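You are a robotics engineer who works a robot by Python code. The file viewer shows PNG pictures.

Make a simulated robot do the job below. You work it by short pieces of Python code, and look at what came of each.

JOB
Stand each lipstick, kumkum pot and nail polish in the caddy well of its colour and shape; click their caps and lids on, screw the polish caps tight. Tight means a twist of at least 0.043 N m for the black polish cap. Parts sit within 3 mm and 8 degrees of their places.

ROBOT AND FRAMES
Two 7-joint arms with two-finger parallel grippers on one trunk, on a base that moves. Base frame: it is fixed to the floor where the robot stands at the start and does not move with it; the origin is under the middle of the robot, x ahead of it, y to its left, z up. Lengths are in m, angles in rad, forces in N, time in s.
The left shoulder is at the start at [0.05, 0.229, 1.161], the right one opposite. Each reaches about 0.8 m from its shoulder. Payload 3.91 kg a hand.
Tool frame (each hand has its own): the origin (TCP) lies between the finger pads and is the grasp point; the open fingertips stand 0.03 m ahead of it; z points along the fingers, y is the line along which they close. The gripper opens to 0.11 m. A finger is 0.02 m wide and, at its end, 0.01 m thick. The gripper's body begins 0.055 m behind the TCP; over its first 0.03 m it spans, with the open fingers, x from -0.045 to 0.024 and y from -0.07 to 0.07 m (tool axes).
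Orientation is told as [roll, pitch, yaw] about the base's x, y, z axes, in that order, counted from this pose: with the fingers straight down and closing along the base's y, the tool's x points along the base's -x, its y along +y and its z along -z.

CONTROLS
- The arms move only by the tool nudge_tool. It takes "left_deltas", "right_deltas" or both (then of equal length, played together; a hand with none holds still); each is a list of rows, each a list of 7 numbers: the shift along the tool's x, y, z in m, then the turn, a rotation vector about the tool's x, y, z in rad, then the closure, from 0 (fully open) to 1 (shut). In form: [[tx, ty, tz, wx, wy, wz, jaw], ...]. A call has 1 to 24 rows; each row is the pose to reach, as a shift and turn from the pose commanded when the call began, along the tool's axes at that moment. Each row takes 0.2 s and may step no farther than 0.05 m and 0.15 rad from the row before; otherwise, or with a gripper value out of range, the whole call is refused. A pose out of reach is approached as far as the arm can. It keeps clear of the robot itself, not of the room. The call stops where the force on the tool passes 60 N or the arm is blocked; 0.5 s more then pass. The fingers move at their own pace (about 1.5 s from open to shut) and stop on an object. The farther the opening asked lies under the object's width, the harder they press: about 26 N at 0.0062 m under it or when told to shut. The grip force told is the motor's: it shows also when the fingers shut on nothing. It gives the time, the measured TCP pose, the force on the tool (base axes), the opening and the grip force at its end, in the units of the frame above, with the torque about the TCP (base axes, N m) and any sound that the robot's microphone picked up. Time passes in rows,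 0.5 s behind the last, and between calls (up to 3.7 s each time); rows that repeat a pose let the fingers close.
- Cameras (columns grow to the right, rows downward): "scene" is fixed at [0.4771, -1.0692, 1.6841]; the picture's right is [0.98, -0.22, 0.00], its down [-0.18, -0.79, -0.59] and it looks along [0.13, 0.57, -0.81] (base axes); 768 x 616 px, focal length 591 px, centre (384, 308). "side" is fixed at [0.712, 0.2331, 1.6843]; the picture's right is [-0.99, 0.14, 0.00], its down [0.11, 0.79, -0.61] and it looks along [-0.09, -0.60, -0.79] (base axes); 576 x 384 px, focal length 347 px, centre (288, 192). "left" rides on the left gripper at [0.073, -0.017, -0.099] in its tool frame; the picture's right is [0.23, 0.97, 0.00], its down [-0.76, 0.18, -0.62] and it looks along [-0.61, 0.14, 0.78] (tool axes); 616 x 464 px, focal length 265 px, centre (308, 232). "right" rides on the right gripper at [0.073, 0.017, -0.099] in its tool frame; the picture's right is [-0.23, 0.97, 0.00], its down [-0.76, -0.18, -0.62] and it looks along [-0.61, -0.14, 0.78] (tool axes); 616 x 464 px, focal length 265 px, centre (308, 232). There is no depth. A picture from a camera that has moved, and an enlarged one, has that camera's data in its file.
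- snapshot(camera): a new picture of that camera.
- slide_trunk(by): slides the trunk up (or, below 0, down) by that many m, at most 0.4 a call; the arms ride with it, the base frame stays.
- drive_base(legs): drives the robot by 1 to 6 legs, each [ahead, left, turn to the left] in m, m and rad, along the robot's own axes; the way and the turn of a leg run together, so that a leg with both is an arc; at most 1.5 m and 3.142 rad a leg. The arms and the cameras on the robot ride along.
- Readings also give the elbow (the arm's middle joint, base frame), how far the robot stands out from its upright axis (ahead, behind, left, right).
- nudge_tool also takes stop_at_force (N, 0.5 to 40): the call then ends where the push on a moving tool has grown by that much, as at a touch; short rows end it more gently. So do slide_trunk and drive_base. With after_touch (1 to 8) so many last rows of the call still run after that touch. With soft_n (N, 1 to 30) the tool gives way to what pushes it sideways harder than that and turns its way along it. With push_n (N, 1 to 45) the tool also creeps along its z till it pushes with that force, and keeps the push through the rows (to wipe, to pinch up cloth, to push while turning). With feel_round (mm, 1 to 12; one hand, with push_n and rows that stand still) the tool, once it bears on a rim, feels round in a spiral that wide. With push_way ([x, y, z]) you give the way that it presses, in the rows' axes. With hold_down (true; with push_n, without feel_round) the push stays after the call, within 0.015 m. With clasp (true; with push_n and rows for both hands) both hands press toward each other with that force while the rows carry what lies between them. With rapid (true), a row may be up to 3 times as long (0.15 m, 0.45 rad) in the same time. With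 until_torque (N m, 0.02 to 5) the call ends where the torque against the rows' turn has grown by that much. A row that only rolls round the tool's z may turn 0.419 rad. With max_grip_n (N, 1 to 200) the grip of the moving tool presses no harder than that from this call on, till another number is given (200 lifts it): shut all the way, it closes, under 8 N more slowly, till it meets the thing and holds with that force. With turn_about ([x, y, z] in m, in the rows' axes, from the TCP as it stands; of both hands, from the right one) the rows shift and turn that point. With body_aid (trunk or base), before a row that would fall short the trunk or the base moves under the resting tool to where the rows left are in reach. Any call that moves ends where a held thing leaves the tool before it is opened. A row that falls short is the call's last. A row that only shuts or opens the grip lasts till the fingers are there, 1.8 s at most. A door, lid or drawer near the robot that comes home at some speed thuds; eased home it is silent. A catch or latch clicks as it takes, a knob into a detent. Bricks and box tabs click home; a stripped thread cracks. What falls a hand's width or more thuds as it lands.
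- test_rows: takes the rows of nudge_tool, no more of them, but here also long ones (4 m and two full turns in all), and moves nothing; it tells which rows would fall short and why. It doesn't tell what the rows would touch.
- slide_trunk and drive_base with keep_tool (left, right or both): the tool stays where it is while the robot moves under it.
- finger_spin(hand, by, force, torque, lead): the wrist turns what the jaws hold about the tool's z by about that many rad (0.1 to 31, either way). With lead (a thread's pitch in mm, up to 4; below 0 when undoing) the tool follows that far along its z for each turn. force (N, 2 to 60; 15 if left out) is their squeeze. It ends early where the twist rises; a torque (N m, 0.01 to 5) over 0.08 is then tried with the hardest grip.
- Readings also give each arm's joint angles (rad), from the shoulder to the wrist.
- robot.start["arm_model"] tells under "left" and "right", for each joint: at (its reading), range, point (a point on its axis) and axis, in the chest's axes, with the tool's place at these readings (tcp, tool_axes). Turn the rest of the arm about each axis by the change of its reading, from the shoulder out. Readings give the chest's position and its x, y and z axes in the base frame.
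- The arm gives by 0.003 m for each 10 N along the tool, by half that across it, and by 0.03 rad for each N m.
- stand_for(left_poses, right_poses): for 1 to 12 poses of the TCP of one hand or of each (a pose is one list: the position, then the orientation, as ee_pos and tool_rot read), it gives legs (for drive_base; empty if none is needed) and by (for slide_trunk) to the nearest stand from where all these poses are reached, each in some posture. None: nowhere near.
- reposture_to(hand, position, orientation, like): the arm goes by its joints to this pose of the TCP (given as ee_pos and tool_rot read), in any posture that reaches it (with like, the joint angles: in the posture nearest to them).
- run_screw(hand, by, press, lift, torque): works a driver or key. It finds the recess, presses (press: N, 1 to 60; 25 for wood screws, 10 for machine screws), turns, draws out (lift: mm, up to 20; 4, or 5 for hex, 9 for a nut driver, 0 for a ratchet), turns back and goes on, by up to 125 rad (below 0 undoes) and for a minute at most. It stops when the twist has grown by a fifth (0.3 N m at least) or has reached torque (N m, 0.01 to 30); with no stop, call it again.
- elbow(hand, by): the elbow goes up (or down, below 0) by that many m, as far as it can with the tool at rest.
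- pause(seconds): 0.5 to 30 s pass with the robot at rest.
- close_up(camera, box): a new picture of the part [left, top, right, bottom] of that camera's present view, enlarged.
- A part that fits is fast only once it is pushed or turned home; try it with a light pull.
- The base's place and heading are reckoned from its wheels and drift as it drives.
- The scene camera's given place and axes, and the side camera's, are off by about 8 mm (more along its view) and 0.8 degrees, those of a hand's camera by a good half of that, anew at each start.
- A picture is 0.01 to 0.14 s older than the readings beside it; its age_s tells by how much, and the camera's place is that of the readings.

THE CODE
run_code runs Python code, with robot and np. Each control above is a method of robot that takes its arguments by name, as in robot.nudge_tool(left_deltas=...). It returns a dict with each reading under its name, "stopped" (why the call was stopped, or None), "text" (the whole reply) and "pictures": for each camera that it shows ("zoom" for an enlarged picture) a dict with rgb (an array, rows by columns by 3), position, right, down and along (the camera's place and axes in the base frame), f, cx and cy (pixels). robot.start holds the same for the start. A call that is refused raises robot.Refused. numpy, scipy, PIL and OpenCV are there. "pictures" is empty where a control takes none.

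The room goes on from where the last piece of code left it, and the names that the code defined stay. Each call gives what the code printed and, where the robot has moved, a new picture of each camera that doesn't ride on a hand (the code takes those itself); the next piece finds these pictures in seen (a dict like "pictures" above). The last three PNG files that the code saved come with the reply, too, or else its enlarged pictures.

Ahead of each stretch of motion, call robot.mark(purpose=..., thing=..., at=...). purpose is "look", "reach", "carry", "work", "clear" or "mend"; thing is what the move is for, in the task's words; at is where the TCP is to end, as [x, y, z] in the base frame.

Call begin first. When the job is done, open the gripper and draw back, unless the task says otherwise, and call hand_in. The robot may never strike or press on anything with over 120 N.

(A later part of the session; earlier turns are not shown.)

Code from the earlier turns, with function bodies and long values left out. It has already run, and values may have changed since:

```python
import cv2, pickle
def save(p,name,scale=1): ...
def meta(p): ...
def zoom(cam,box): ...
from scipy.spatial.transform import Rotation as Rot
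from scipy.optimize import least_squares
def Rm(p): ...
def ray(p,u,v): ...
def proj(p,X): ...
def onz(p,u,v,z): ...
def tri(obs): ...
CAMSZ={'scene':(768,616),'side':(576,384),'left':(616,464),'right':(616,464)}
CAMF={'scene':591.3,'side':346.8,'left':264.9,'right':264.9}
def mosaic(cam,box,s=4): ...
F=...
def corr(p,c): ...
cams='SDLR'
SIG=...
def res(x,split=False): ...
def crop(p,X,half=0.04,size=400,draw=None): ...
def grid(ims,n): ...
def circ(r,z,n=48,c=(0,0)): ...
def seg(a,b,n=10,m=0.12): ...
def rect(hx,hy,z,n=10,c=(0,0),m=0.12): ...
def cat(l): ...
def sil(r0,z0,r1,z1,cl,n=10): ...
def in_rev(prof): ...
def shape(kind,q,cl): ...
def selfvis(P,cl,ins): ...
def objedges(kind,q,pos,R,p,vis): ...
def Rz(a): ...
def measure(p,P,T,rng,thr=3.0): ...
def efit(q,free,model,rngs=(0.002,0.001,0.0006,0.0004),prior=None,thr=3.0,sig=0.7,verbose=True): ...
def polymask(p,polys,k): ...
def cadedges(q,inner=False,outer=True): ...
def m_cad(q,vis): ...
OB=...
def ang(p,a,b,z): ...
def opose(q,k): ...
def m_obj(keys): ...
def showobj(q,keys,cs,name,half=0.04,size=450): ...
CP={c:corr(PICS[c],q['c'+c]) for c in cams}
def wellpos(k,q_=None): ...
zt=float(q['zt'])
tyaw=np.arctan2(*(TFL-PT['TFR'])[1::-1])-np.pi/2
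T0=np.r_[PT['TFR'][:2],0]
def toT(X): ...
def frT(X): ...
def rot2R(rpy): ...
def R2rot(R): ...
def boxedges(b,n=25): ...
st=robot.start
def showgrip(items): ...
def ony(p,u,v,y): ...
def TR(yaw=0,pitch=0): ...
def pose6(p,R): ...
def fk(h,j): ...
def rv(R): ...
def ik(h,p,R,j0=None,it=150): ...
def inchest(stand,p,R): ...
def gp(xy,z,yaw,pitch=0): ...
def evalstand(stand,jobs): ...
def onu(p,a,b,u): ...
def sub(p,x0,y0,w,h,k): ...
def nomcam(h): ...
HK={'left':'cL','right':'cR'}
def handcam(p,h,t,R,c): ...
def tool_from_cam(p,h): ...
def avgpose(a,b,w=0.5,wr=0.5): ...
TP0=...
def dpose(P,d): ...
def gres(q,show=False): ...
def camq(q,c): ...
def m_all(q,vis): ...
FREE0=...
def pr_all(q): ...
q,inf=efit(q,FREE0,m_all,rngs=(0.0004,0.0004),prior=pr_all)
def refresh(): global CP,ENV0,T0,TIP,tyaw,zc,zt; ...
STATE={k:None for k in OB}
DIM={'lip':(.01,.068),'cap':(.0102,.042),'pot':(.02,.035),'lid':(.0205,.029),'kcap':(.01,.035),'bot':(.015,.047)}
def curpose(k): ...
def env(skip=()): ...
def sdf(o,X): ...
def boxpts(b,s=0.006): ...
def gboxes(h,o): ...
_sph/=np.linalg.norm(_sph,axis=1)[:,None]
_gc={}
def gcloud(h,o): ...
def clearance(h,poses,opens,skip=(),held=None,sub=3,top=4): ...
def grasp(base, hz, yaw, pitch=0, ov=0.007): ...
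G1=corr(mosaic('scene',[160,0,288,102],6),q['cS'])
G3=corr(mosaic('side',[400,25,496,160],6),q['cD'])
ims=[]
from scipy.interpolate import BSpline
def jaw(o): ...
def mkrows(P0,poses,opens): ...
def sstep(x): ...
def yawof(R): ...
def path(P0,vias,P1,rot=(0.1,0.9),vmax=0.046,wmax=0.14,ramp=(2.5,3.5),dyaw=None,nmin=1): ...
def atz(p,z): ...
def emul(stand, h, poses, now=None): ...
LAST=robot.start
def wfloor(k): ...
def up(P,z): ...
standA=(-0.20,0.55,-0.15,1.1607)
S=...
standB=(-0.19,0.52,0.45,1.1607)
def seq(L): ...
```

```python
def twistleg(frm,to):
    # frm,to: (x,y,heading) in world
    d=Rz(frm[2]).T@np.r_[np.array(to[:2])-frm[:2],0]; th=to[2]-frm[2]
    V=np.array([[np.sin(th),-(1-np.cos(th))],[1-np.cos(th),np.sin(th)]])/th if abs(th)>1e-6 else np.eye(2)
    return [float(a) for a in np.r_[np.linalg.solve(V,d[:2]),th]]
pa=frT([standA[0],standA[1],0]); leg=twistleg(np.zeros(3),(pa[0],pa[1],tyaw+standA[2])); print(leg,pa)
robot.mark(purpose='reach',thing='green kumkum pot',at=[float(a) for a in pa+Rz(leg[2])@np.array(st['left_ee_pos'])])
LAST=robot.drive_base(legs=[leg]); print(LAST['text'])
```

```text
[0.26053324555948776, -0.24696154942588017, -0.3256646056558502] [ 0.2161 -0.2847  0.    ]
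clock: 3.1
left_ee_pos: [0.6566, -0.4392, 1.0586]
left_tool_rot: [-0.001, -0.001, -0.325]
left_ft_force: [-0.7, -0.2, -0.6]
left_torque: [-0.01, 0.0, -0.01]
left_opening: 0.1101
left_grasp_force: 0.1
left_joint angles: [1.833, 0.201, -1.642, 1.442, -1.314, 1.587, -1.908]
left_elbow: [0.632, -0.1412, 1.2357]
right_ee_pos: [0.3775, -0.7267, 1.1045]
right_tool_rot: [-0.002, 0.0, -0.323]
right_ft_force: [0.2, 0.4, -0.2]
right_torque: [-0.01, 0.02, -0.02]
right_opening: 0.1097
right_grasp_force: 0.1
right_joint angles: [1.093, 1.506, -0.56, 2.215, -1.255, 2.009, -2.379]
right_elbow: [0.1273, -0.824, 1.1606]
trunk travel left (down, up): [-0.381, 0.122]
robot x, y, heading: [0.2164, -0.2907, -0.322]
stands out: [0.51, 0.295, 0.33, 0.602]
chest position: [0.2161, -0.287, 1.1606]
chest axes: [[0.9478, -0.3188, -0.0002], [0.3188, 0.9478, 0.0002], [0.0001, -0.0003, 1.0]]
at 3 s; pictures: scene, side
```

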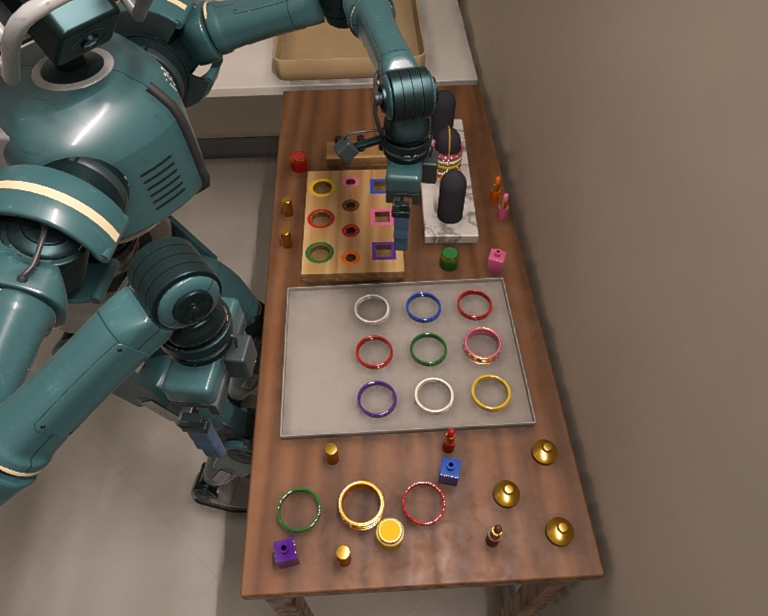

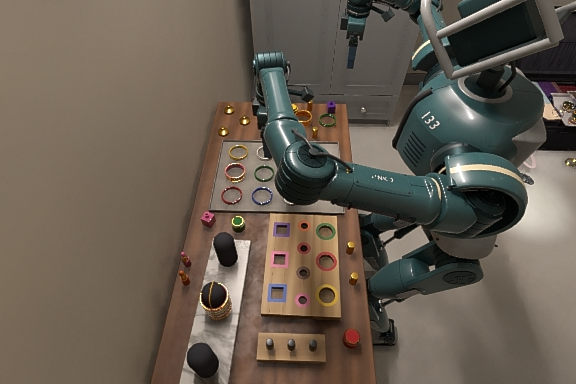

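```python
B=np.zeros(6)  # reading frame -> world: shift and small turn about BC
BC=np.array([0.6,-0.35,0.9])
def r2w(P,B_=None):
    b=B if B_ is None else B_; R=Rot.from_rotvec(b[3:]).as_matrix(); return BC+b[:3]+R@(P[0]-BC),R@P[1]
def w2r(p): return [float(a) for a in Rot.from_rotvec(B[3:]).as_matrix().T@(np.asarray(p)-BC-B[:3])+BC]
def reading(h,r=None): r=r or LAST; return np.array(r[h+'_ee_pos']),rot2R(r[h+'_tool_rot'])
def rayboxes(P,c,boxes,e=0.0012):
    d=c-P; d=np.where(np.abs(d)<1e-9,1e-9,d); hit=np.zeros(len(P),bool)
    for b in boxes:
        t1=(np.array(b[::2])-e-P)/d;t2=(np.array(b[1::2])+e-P)/d
        a=np.minimum(t1,t2).max(1);z=np.maximum(t1,t2).min(1); hit|=(z>np.maximum(a,0))&(a<1)
    return hit
def raysph(P,c,C,r):
    d=c-P; L=np.linalg.norm(d,axis=1); d=d/L[:,None]; hit=np.zeros(len(P),bool)
    for s in np.atleast_2d(C):
        t=np.clip(((s-P)*d).sum(1),0,L); hit|=np.linalg.norm(P+d*t[:,None]-s,axis=1)<r
    return hit
ACT={}
def robocc(P,p):
    c=p['position']; hit=np.zeros(len(P),bool)
    for h in('left','right'):
        t,R=ACT[h]; Pl=(P-t)@R; cl=R.T@(c-t); own=p.get('cam')==h
        hit|=rayboxes(Pl,cl,gboxes(h,LAST[h+'_opening']).values(),0.0008 if own else 0.0012)
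        if not own:
            n=nomcam(h); hit|=raysph(Pl,cl,n['position']-n['along']*.02+[-.003,0,-.003],.023)|raysph(Pl,cl,[[0,0,-.12],[0,0,-.15]],.041)|raysph(Pl,cl,[0,0,-.19],.052)
            hit|=raysph(Pl,cl,seg((.03,n['position'][1]*.4,-.14),(.08,n['position'][1],-.117),6,0)[0],.009)
            el=r2w((np.array(LAST[h+'_elbow']),np.eye(3)))[0]; sh=r2w((np.array(LAST['chest position'])+np.array(LAST['chest axes']).T@[.05,.229*(1 if h=='left' else -1),0],np.eye(3)))[0]
            hit|=raysph(P,c,seg(t-R[:,2]*.19,el,15,0)[0],.045)|raysph(P,c,seg(el,sh,12,0)[0],.06)
    return hit
_ts=np.r_[np.arange(.003,.06,.003),np.arange(.06,.22,.007)]
def envocc(P,p,E,own=None):
    d=p['position']-P; L=np.linalg.norm(d,axis=1); d/=L[:,None]; X=(P[:,None]+d[:,None]*np.minimum(_ts[None,:],L[:,None])[...,None]).reshape(-1,3); hit=np.zeros(len(P),bool)
    lo=X.min(0)[:2]-.05;hi=X.max(0)[:2]+.05
    for k,o in E.items():
        if k==own or k in('table','wall','counter','tray'): continue
        if k not in('caddy','slab','rack') and (np.any(o[1][:2]<lo) or np.any(o[1][:2]>hi)): continue
        if k in('caddy','rack'): hit|=(sdf(o,P)<-0.0003)|(sdf(o,X)<-.001).reshape(len(P),-1).any(1)
        else: hit|=(sdf(o,X)<0.001).reshape(len(P),-1).any(1)
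    return hit
HELD={'left':None,'right':None}  # (name,(pos,R) in tool frame)
def comp(A,Bp): return A[0]+A[1]@Bp[0],A[1]@Bp[1]
def inv(A): return -A[1].T@A[0],A[1].T
def envh():
    E=env()
    for h,v in HELD.items():
        if v: p,R=comp(ACT[h],v[1]); r,hh=DIM[OB[v[0]]]; E[v[0]]=('box',p+[0,0,hh/2],np.arctan2(R[1,0],R[0,0]),[r,r,hh/2]) if OB[v[0]]=='bot' else ('cyl',p,r,p[2]+hh)
    return E
def inview(p,P,m=4):
    uv=proj(p,P);H,W=p['rgb'].shape[:2]; return (uv[:,0]>m)&(uv[:,1]>m)&(uv[:,0]<W-m)&(uv[:,1]<H-m)&((P-p['position'])@p['along']>.03)
def landmarks(p,skip=()):
    E=envh(); P,T=cadedges(q); v=inview(p,P)&~envocc(P,p,E,'caddy'); out=[(P[v],T[v])]
    for k in OB:
        if isinstance(STATE[k],str) or k in skip or k in HIDE: continue
        pos,R=curpose(k)
        if not inview(p,pos[None],-200)[0]: continue
        P,T,v=objedges(OB[k],q,pos,R,p,True); v&=inview(p,P)&~envocc(P,p,E,k); out.append((P[v],T[v]))
    P,T=cat(out); v=~robocc(P,p); return P[v],T[v]
HIDE=set(); VIEWS=[]; PIC={}
def locate(h,s=3,rngs=(0.003,0.0015,0.0008,0.0005),sp=(0.0006,0.002),show=None,skip=(),pic=None,init=None,store=True):
    M=pic or mosaic(h,[4,0,612,400],s); rd=avgpose(reading(h),tool_from_cam(M,h),0.5,0.6); P0=init or r2w(rd); ACT[h]=P0
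    P,T=landmarks(handcam(M,h,*P0,q[HK[h]]),skip)
    mod=lambda qq,vis:[(handcam(M,h,*dpose(P0,qq['d']),q[HK[h]]),P,T,np.ones(len(P),bool))]
    S_=np.repeat(sp,3)
    qq,inf=efit({'d':np.zeros(6)},['d'],mod,rngs,prior=lambda qq:qq['d']/S_)
    ACT[h]=dpose(P0,qq['d']); p=handcam(M,h,*ACT[h],q[HK[h]]); PIC[h]=p; PIC[h+'raw']=M; W=r2w(rd)
    print(h,'vision-reading mm',((ACT[h][0]-W[0])*1000).round(2),'mrad',(rv(ACT[h][1]@W[1].T)*1000).round(1),'sd',(inf['sd']['d']*1000).round(2))
    if store: VIEWS.append(dict(h=h,rd=rd,cam=meta(p),act=ACT[h],sd=inf['sd']['d'],stand=STAND,clock=LAST['clock']))
    if show:
        im=p['rgb'].copy()
        for a in proj(p,P)-0.5: cv2.circle(im,(int(a[0]*16),int(a[1]*16)),20,(0,255,255),-1,cv2.LINE_AA,4)
        save(im,show,2.4/s)
STAND='A'
for h in('left','right'): ACT[h]=r2w(reading(h))
locate('left',rngs=(0.005,0.004,0.003,0.002,0.001,0.0005),sp=(.01,.01),show='a.png')
locate('right',rngs=(0.005,0.004,0.003,0.002,0.001,0.0005),sp=(.01,.01),show='b.png')
```

```text
n 1015/1028 med 0.21 px 0.093 mm
left vision-reading mm [-3.03  1.56  0.15] mrad [ 0.9 -0.9 -0.8] sd [0.22 0.17 0.09 0.38 0.84 0.18]
n 1102/1132 med 0.26 px 0.161 mm
right vision-reading mm [-1.5   2.51 -0.07] mrad [ 0.9 -0.8 -2.1] sd [0.29 0.3  0.44 0.79 1.09 0.42]
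at 3 s; pictures: a.png, b.png
```

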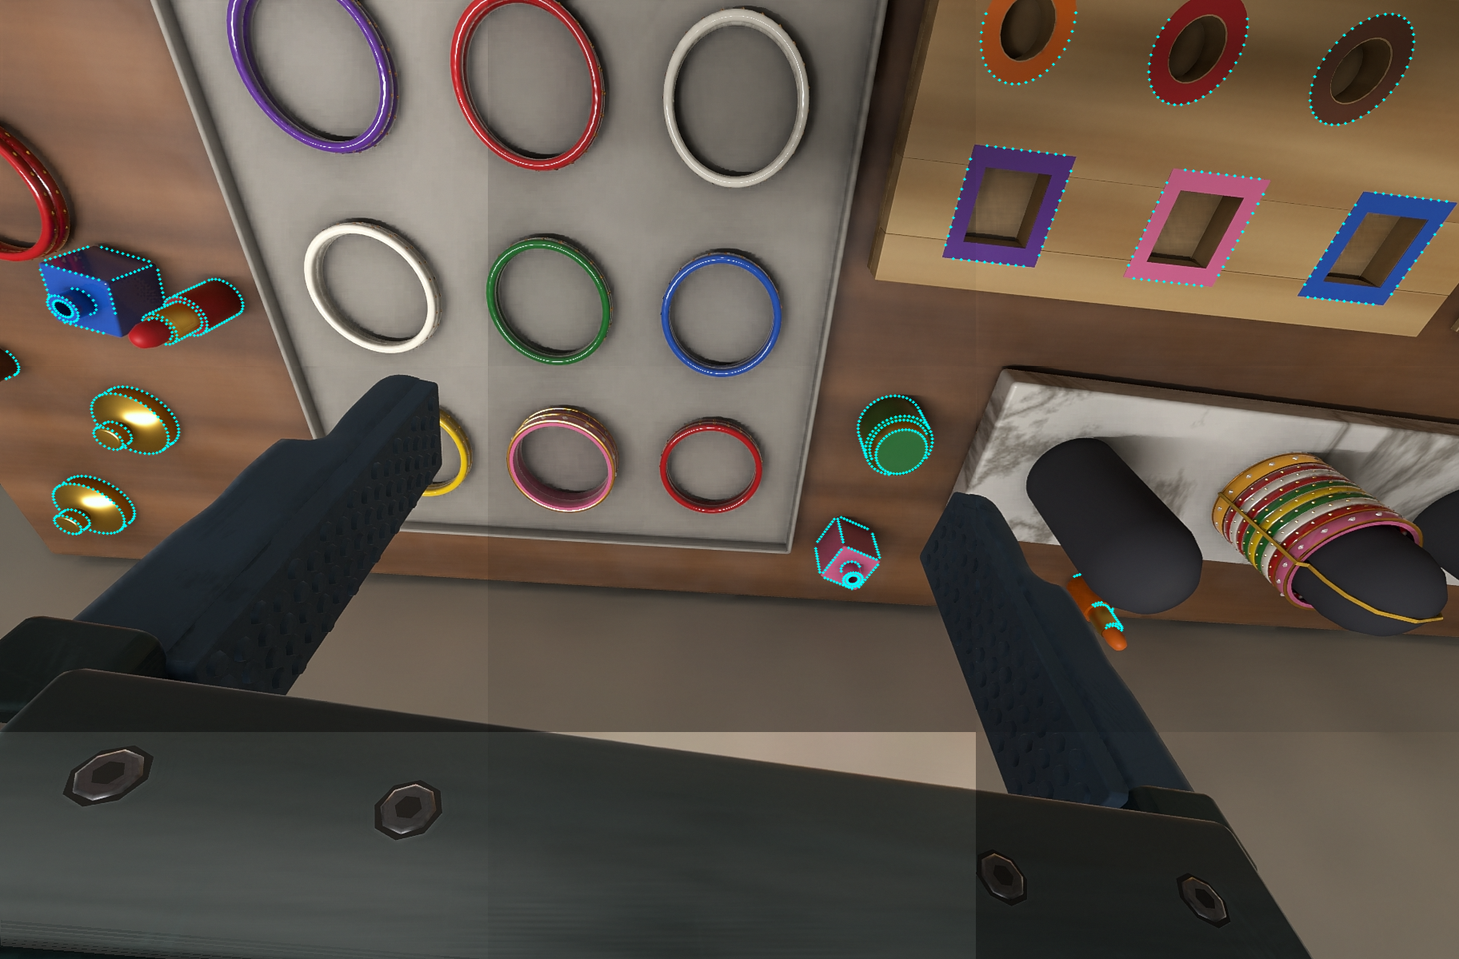

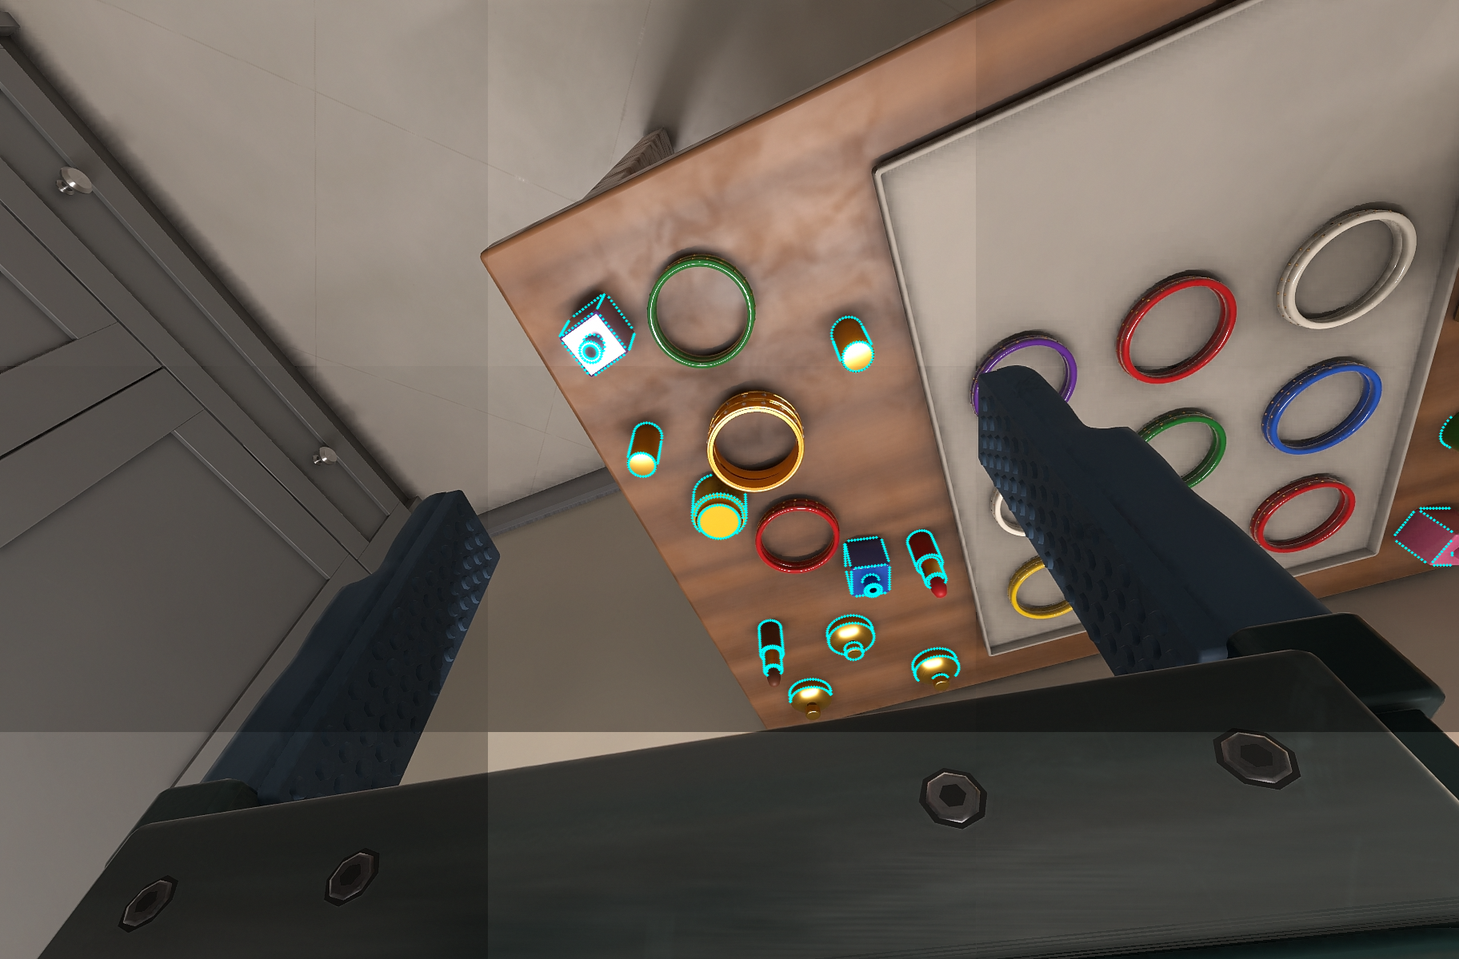

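```python
def fitB():
    global B
    V=[v for v in VIEWS if v['stand']==STAND]
    def f(b):
        r=[b[2:5]/[.001,.001,.001]]
        for v in V:
            W=r2w(v['rd'],b); r.append(np.r_[v['act'][0]-W[0],rv(v['act'][1]@W[1].T)]/np.hypot(v['sd'],[.0005]*3+[.0015]*3))
        return np.concatenate(r)
    B=least_squares(f,B,x_scale=.001,loss='soft_l1').x; return B
print(fitB())
CMD={h:ACT[h] for h in ACT}; OPEN={'left':.11,'right':.11}; LOG=[]
def mark(purpose,thing,P): robot.mark(purpose=purpose,thing=thing,at=w2r(P[0]))
def brief(r,h):
    keys=[l for l in r['text'].split('\n') if not any(l.startswith(a) for a in('left_','right_','trunk travel','robot x','stands out','chest','clock'))]
    print('t',r['clock'],h,'F',r[h+'_ft_force'],'T',r[h+'_torque'],'open',r[h+'_opening'],'grip',r[h+'_grasp_force'],'j',np.round(r[h+'_joint angles'],2),'chest z',r['chest position'][2],'|',keys)
def test(h,poses,opens):
    return robot.test_rows(**{h+'_deltas':mkrows(CMD[h],poses,opens)})['text']
def go(h,poses,opens=None,check=True,**kw):
    global LAST
    opens=np.broadcast_to(OPEN[h] if opens is None else opens,len(poses)); rows=mkrows(CMD[h],poses,opens)
    if check:
        t=robot.test_rows(**{h+'_deltas':rows})['text']
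        if 'every row is in reach' not in t: raise RuntimeError(t)
    r=robot.nudge_tool(**{h+'_deltas':rows},**kw); LAST=r; OPEN[h]=float(opens[-1]); ACT[h]=r2w(reading(h))
    CMD[h]=ACT[h] if (r['stopped'] or 'push_n' in kw or 'soft_n' in kw) else poses[-1]
    LOG.append(dict(h=h,target=poses[-1],rd=reading(h),text=r['text']))
    brief(r,h); print('  reading-target mm',((ACT[h][0]-poses[-1][0])*1000).round(1),'mrad',(rv(ACT[h][1]@poses[-1][1].T)*1000).round(1)); return r
def err(h,P): print(h,'actual-target mm',((ACT[h][0]-P[0])*1000).round(2),'mrad',(rv(ACT[h][1]@P[1].T)*1000).round(1))
def ramp(a,b,n,f0=0,f1=0.6): return a+(b-a)*np.clip((np.arange(1,n+1)/n-f0)/(f1-f0),0,1)
h='left'; G=grasp(curpose('gpot')[0],.017,10)
ps=path(CMD[h],[atz(G[0],.97),atz(G[0],.90)],G); op=ramp(.11,.058,len(ps))
print(len(ps),clearance(h,[CMD[h]]+ps,np.r_[.11,op]))
mark('reach','green kumkum pot',G); go(h,ps,op); locate(h,show='a.png'); err(h,G)
```

```text
[-0.0021  0.002   0.0001  0.0004 -0.0003 -0.0012]
10 [(0.009, 'gpot', 'tip1', 8.7), (0.0102, 'tray', 'tip-1', 10.0), (0.0113, 'slab', 'tip1', 10.0), (0.017, 'table', 'tip1', 10.0)]
t 5.4 left F [0.0, -0.2, 0.0] T [0.01, 0.01, -0.01] open 0.0578 grip 0.0 j [ 1.44  0.36 -1.84  1.16 -1.56  1.23 -2.  ] chest z 1.1622 | ["left joints allow a turn about the tool's z of: [0.873, -4.887]"]
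  reading-target mm [ 0.6  1.  -1.1] mrad [-2.6  2.7  3. ]
n 49/172 med 1.29 px 0.228 mm
left vision-reading mm [-0.69  0.05  0.18] mrad [-0.1 -0.9  0.5] sd [0.27 0.16 0.47 1.97 1.86 1.71]
left actual-target mm [-0.21  0.73 -1.45] mrad [-2.2  1.7  2.2]
at 5 s; pictures: scene, side, a.png
```

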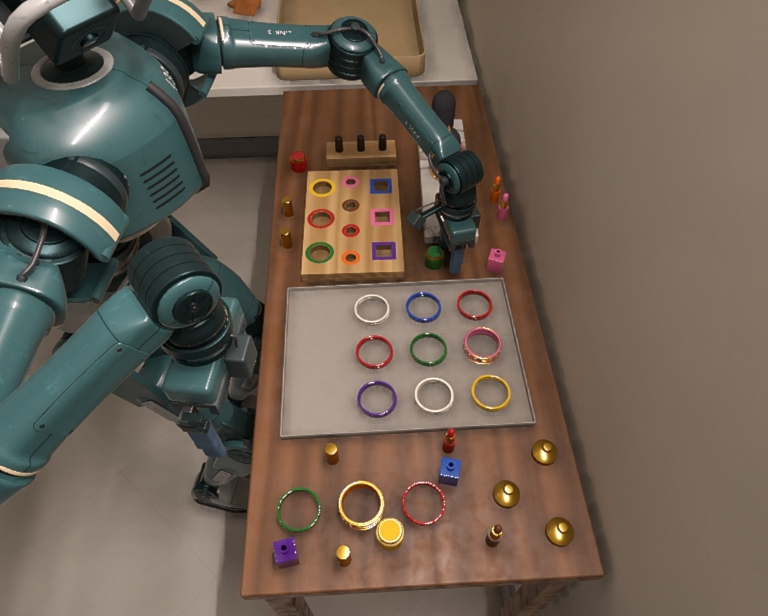

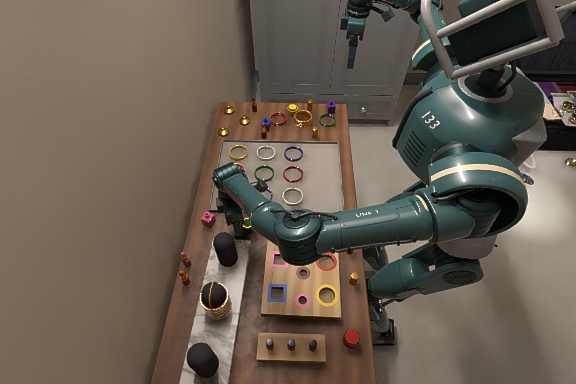

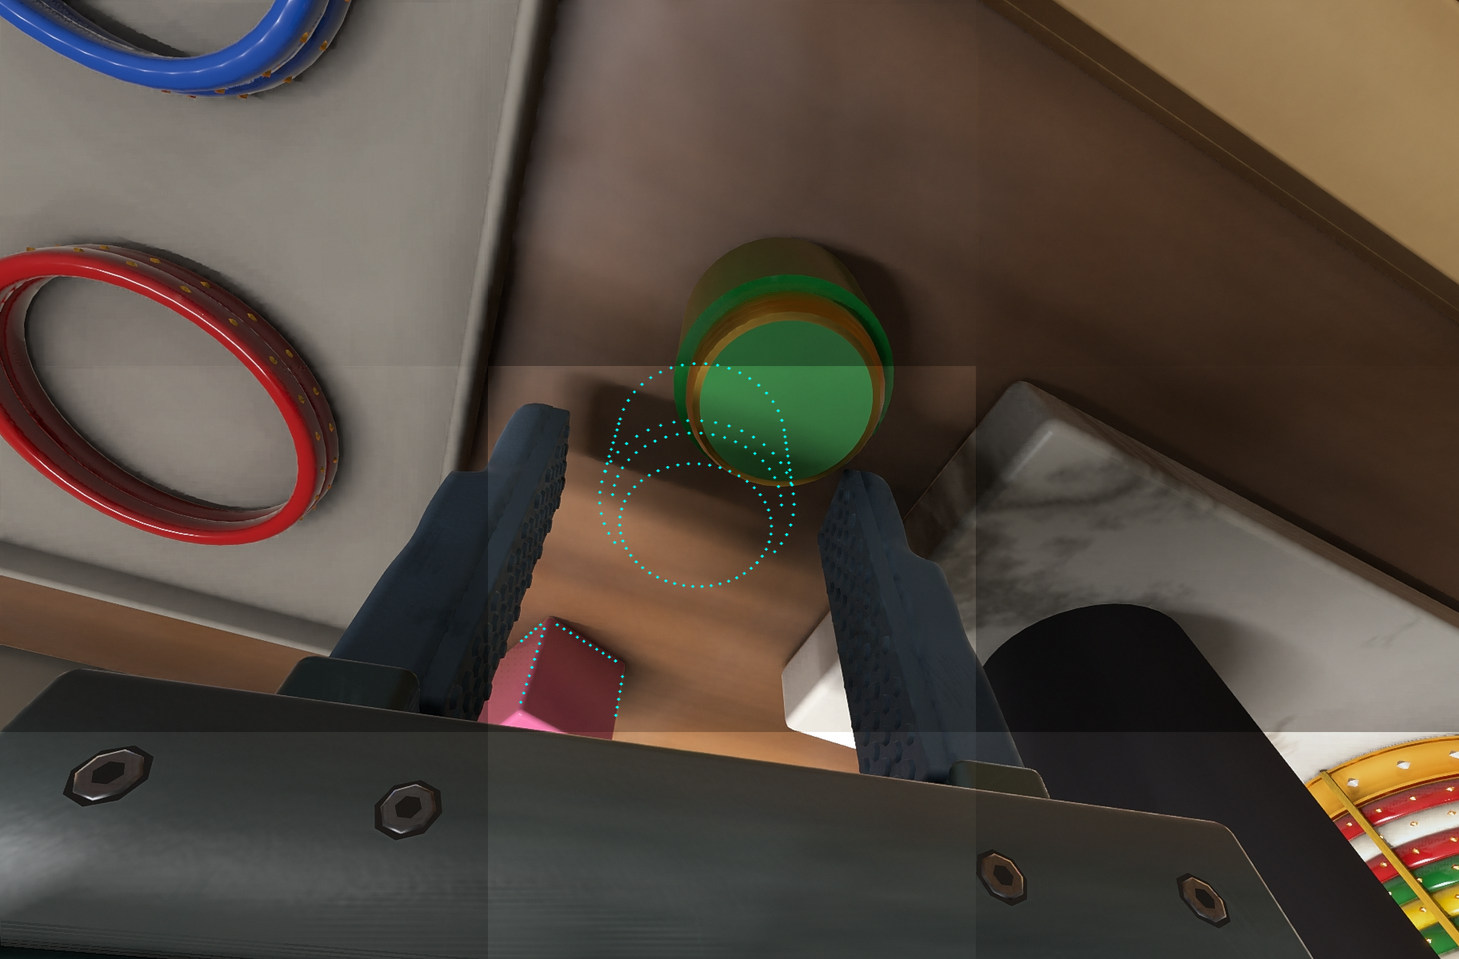

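```python
print(LAST['text'])
for p,o in zip(ps,op): print(toT(p[0]),round(o,3))
VIEWS.pop()
def fixedzoom(c,X,s=6):
    cam={'S':'scene','D':'side'}[c]; W,H=CAMSZ[cam]; uv=proj(corr(robot.start['pictures'][cam],q['c'+c]),X)
    x0=float(np.clip(round(uv[0]-W/s/2),0,W-W/s));y0=float(np.clip(round(uv[1]-H/s/2),0,H-H/s))
    z=zoom(cam,[x0,y0,x0+W/s,y0+H/s]); z['cam']=cam; return corr(z,q['c'+c])
def fitobj(k,P0,pics,sp=(.005,.005,.0001,1e-4,1e-4,.1),rngs=(0.003,0.0015,0.0008,0.0005),show=None,zc_=0.02,half=0.04,extra=None):
    kind=OB[k]; E=envh(); V=[]; cl=np.array([0,0,zc_])
    def ps_(d):
        R=Rot.from_rotvec(d[3:]).as_matrix()@P0[1]; return P0[0]+P0[1]@cl+d[:3]-R@cl,R
    for p in pics:
        P,T,v=objedges(kind,q,*P0,p,True); V.append(v&~envocc(P,p,E,k)&~robocc(P,p)&inview(p,P))
    mod=lambda qq,vis:[(p,*objedges(kind,q,*ps_(qq['d']),p,False)[:2],v) for p,v in zip(pics,V)]
    sp=np.array(sp,float)
    if kind!='bot': sp[5]=1e-4
    qq,inf=efit({'d':np.zeros(6)},['d'],mod,rngs,prior=lambda qq:qq['d']/sp); P1=ps_(qq['d'])
    print(k,'vis',[int(v.sum()) for v in V],'shift',(qq['d']*1000).round(2),'sd',(inf['sd']['d']*1000).round(2))
    if show: save(grid([crop(p,P1[0]+[0,0,zc_],half,560,[P[v]]+(extra or [])) for p,P,T,v in mod(qq,True)],len(pics)),show)
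    return P1
ACT['left']=r2w(avgpose(reading('left'),tool_from_cam(PIC['leftraw'],'left')))
PIC['left']=handcam(PIC['leftraw'],'left',*ACT['left'],q['cL'])
X=onz(PIC['left'],787/.8,400/.8,zt+.035); X[2]=zt
Pn=fitobj('gpot',(X,np.eye(3)),[fixedzoom('S',X),fixedzoom('D',X)],show='a.png'); print(toT(Pn[0]),toT(curpose('gpot')[0]))
STATE['gpot']=Pn; locate('left',pic=PIC['leftraw']); err('left',G)
def survey(name='b.png'):
    M=corr(mosaic('scene',[230,70,620,610],3),q['cS']); P,T=landmarks(M); im=M['rgb'].copy()
    for a in proj(M,P[::3])-0.5: cv2.circle(im,(int(a[0]*16),int(a[1]*16)),8,(0,255,255),-1,cv2.LINE_AA,4)
    save(im,name); return M
survey()
```

```text
clock: 5.4
left_ee_pos: [0.7801, -0.3411, 0.8268]
left_tool_rot: [-0.003, 0.003, 0.003]
left_ft_force: [0.0, -0.2, 0.0]
left_torque: [0.01, 0.01, -0.01]
left_opening: 0.0578
left_grasp_force: 0.0
left_joint angles: [1.44, 0.363, -1.845, 1.164, -1.555, 1.227, -2.0]
left_elbow: [0.6457, -0.0915, 1.1205]
right_ee_pos: [0.3775, -0.7266, 1.1046]
right_tool_rot: [-0.002, 0.0, -0.323]
right_ft_force: [0.0, 0.0, 0.7]
right_torque: [-0.02, -0.01, -0.02]
right_opening: 0.1097
right_grasp_force: 0.1
right_joint angles: [1.089, 1.51, -0.562, 2.217, -1.257, 2.004, -2.381]
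right_elbow: [0.1243, -0.8229, 1.1647]
left joints allow a turn about the tool's z of: [0.873, -4.887]
trunk travel left (down, up): [-0.381, 0.122]
robot x, y, heading: [0.2165, -0.291, -0.322]
stands out: [0.6, 0.295, 0.392, 0.602]
chest position: [0.216, -0.287, 1.1622]
chest axes: [[0.9478, -0.3188, 0.0], [0.3188, 0.9478, 0.0], [0.0, 0.0, 1.0]]
[0.263  0.4813 1.0546] 0.101
[0.2783 0.4985 1.0412] 0.093
[0.3022 0.5255 1.0192] 0.084
[0.3267 0.5531 0.9943] 0.075
[0.3495 0.5788 0.9662] 0.067
[0.3624 0.5933 0.9281] 0.058
[0.3624 0.5933 0.8852] 0.058
[0.3624 0.5933 0.8535] 0.058
[0.3624 0.5933 0.8344] 0.058
[0.3624 0.5933 0.828 ] 0.058
n 203/226 med 0.23 px 0.093 mm
gpot vis [149, 77] shift [ 1.76  0.39  0.02  0.    0.   -0.  ] sd [0.09 0.12 0.09 0.1  0.1  0.1 ]
[0.3329 0.5981 0.784 ] [0.3624 0.5933 0.784 ]
n 174/174 med 0.27 px 0.039 mm
left vision-reading mm [-0.26 -0.13  1.04] mrad [-0.5  0.7  0.5] sd [0.07 0.06 0.17 1.75 1.38 1.14]
left actual-target mm [ 0.22  0.55 -0.59] mrad [-2.7  3.3  2.1]
at 5 s; pictures: a.png, b.png
```

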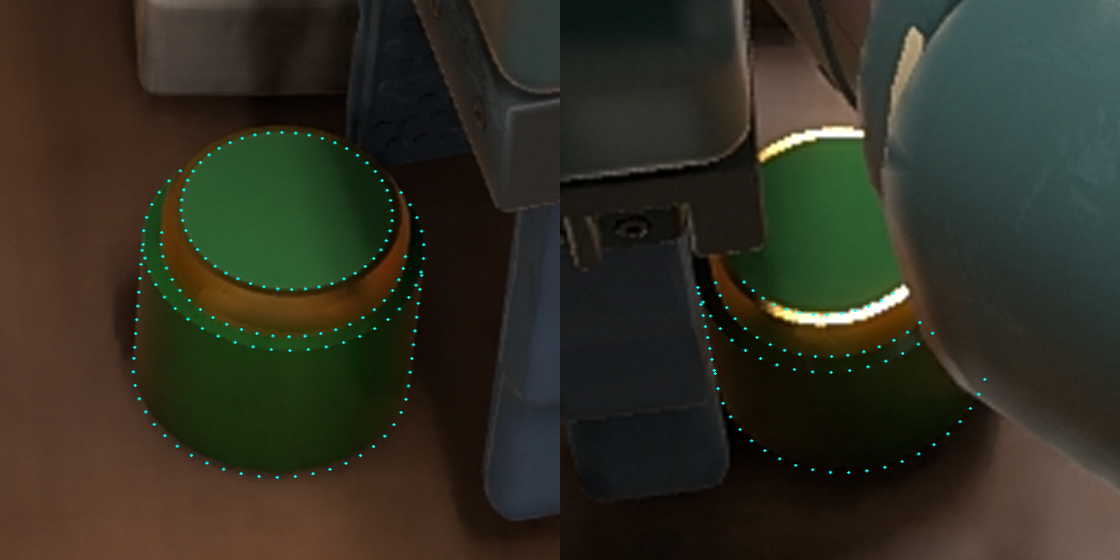

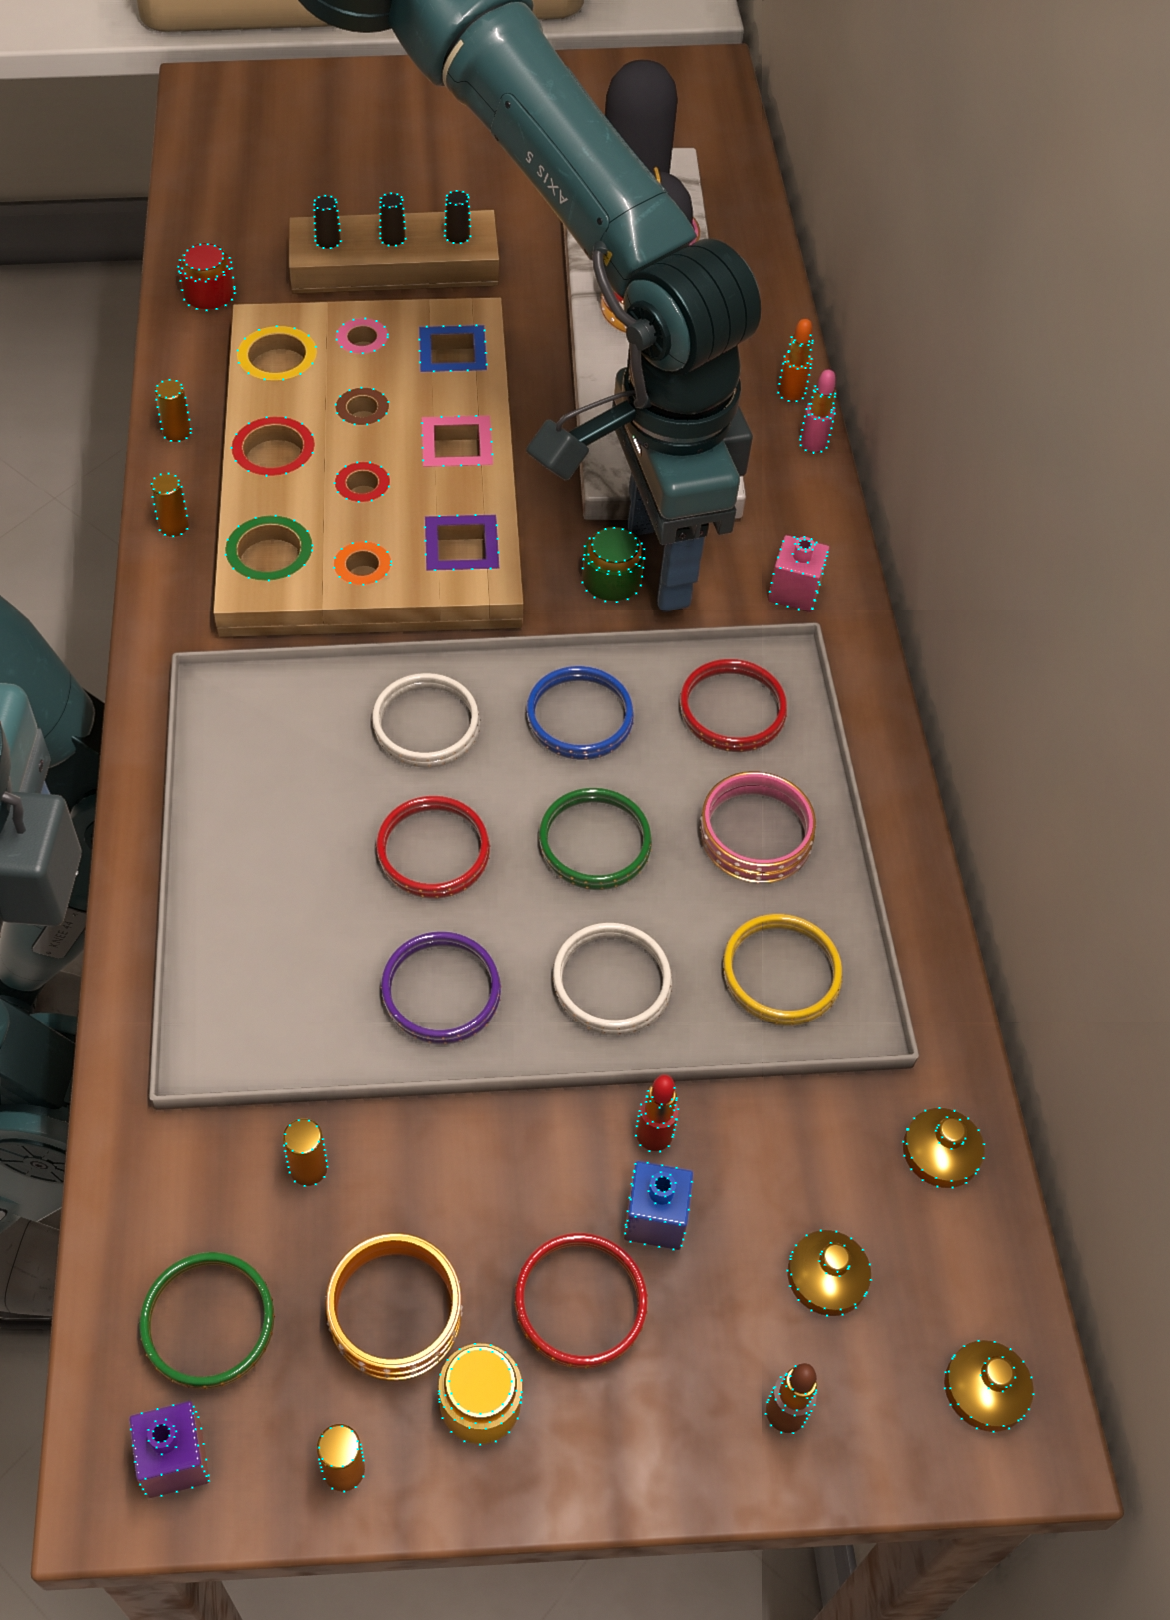

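```python
def rel(h,P):
    # commanded pose that brings the actual pose to P
    return CMD[h][0]+P[0]-ACT[h][0],P[1]@ACT[h][1].T@CMD[h][1]
h='left'; CMD[h]=ACT[h]; G=grasp(curpose('gpot')[0],.0172,10)
ps=path(CMD[h],[],G,rot=(0,1),vmax=0.015,ramp=(1.5,2))
print(len(ps),clearance(h,[CMD[h]]+ps,.058))
mark('mend','green kumkum pot',G); go(h,ps); locate(h,show='a.png'); err(h,G)
```

```text
4 [(0.0043, 'gpot', 'tip1', 1.7), (0.0077, 'slab', 'tip1', 4.0), (0.0105, 'tray', 'tip-1', 0.0), (0.0163, 'table', 'tip1', 0.0)]
t 6.5 left F [-0.2, -0.4, -0.3] T [-0.02, -0.01, -0.07] open 0.0578 grip 0.1 j [ 1.46  0.42 -1.87  1.34 -1.6   1.22 -1.88] chest z 1.1622 | ["left joints allow a turn about the tool's z of: [1.047, -4.887]"]
  reading-target mm [ 0.6 -0.3  0.6] mrad [ 4.4 -1.3 -0. ]
n 186/187 med 0.23 px 0.036 mm
left vision-reading mm [ 0.01 -0.03  0.2 ] mrad [-0.1  1.3 -0.9] sd [0.07 0.06 0.11 1.51 1.27 0.79]
left actual-target mm [-0.2  -1.14  0.91] mrad [ 5. -1. -1.]
at 7 s; pictures: scene, side, a.png
```

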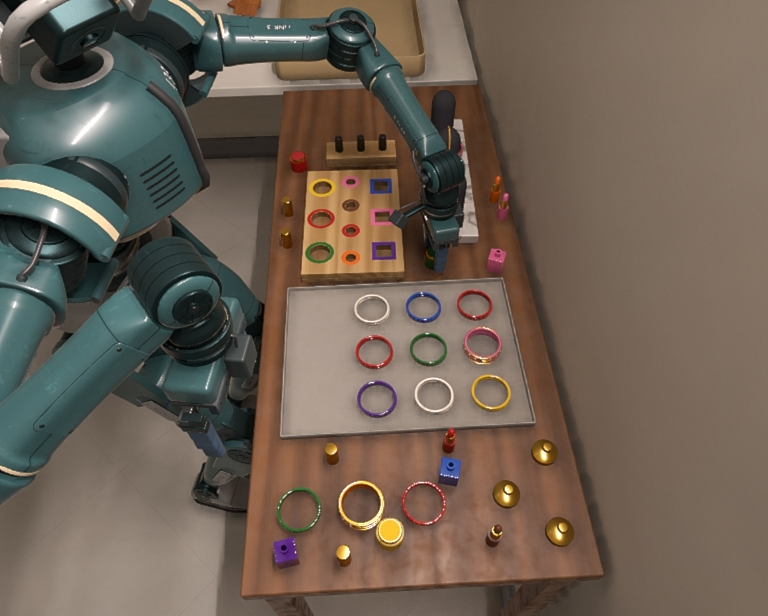

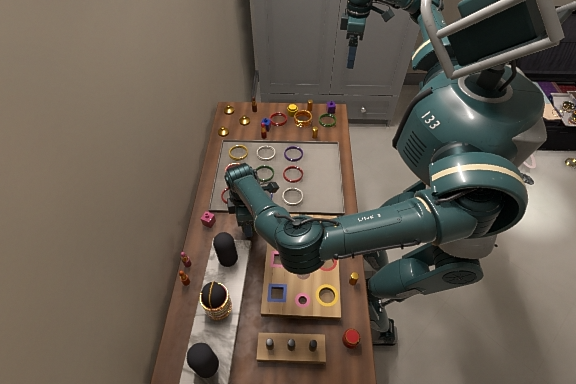

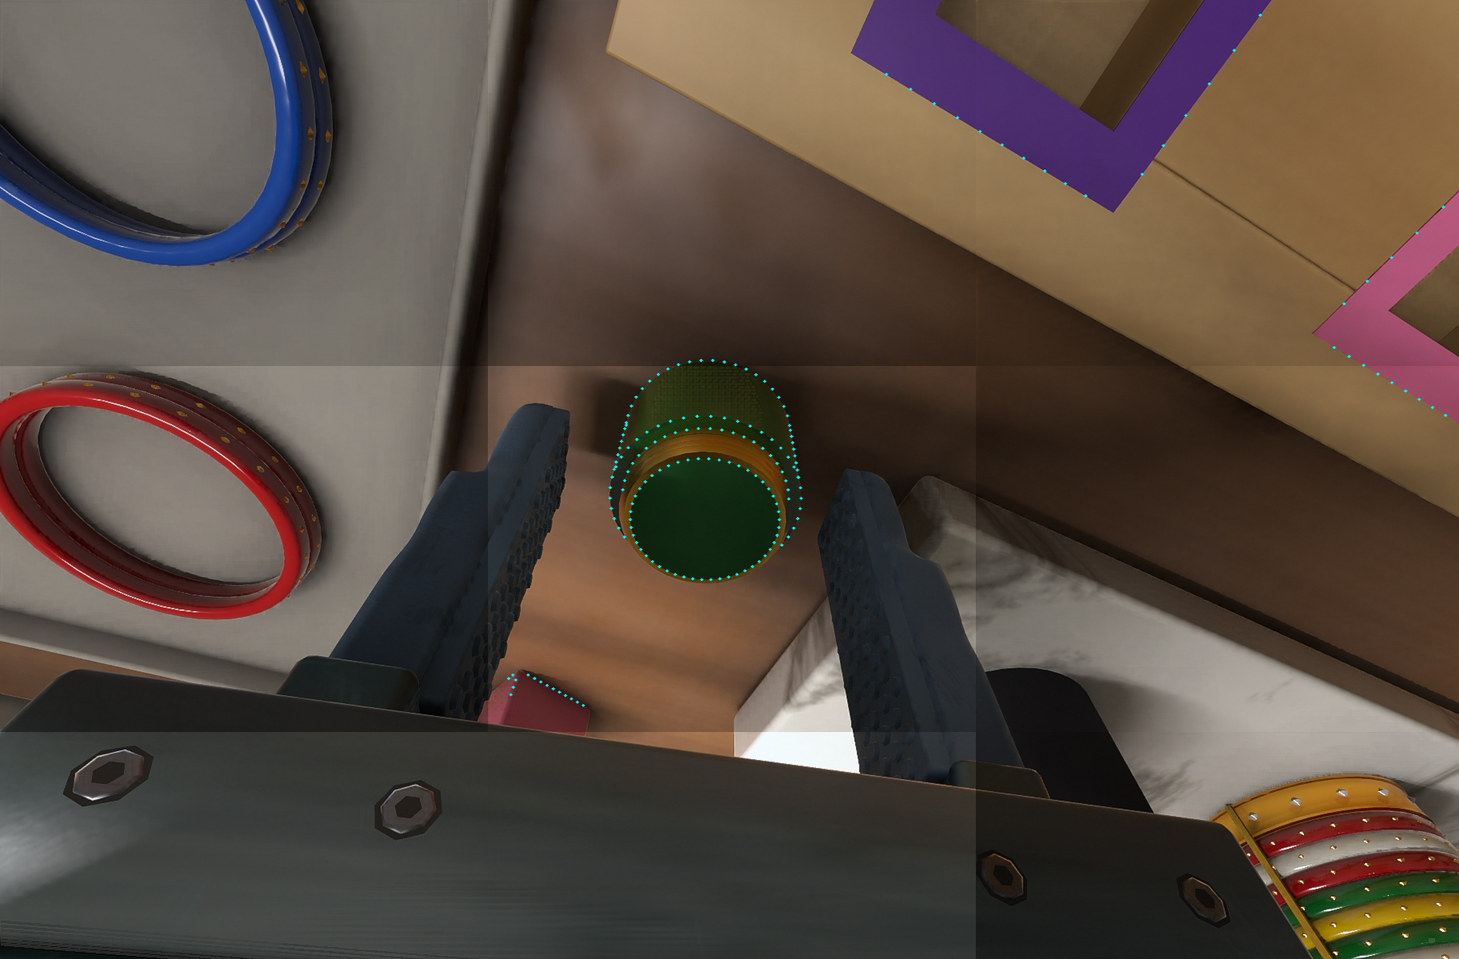

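```python
CMD['left']=dpose(G,-np.array([.22,.55,-.59,-2.7,3.3,2.1])/1000)
def handzoom(h,X,s=4):
    W,H=CAMSZ[h]; base=handcam(dict(f=CAMF[h],cx=W/2,cy=H/2),h,*ACT[h],q[HK[h]]); uv=proj(base,X)
    x0=float(np.clip(round(uv[0]-W/s/2),0,W-W/s));y0=float(np.clip(round(uv[1]-H/s/2),0,H-H/s))
    z=zoom(h,[x0,y0,x0+W/s,y0+H/s]); z['cam']=h; return handcam(z,h,*ACT[h],q[HK[h]])
def pics3(h,X): return [handzoom(h,X),fixedzoom('S',X),fixedzoom('D',X)]
def tilt(R): return (np.array([-R[1,2],R[0,2]])*1000).round(1)
h='left'; Gc=(rel(h,G)[0],CMD[h][1]); A_=ACT[h]
mark('reach','green kumkum pot',G); go(h,[Gc,Gc],[.048,0.0]); locate(h,skip=('gpot',)); err(h,G)
k='gpot'; Pn=fitobj(k,curpose(k),pics3(h,curpose(k)[0]+[0,0,.02]),sp=(.002,.002,.001,.02,.02,.02),rngs=(.001,.0006,.0004),show='a.png')
print(comp(inv(ACT[h]),Pn)[0],tilt(Pn[1]))
```

```text
t 7.6 left F [0.0, 0.1, -0.2] T [-0.01, 0.0, 0.0] open 0.0384 grip 25.8 j [ 1.46  0.43 -1.87  1.34 -1.6   1.22 -1.88] chest z 1.1622 | ["left joints allow a turn about the tool's z of: [1.047, -4.887]"]
  reading-target mm [ 1.  -0.2 -0.6] mrad [1.7 2.  2.1]
n 30/30 med 0.30 px 0.045 mm
left vision-reading mm [-1.13  0.73  0.73] mrad [ 0.5  0.4 -1. ] sd [0.11 0.28 0.28 1.82 1.82 1.16]
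left actual-target mm [ 0.31  0.16 -0.19] mrad [ 6.6 -2.  -0.9]
n 201/213 med 0.41 px 0.083 mm
gpot vis [120, 70, 23] shift [ 0.11  0.41 -0.19  4.25 -8.67  0.  ] sd [0.1  0.06 0.19 4.13 3.99 0.1 ]
[0.0001 0.     0.0442] [ 4.3 -8.7]
at 8 s; pictures: scene, side, a.png
```

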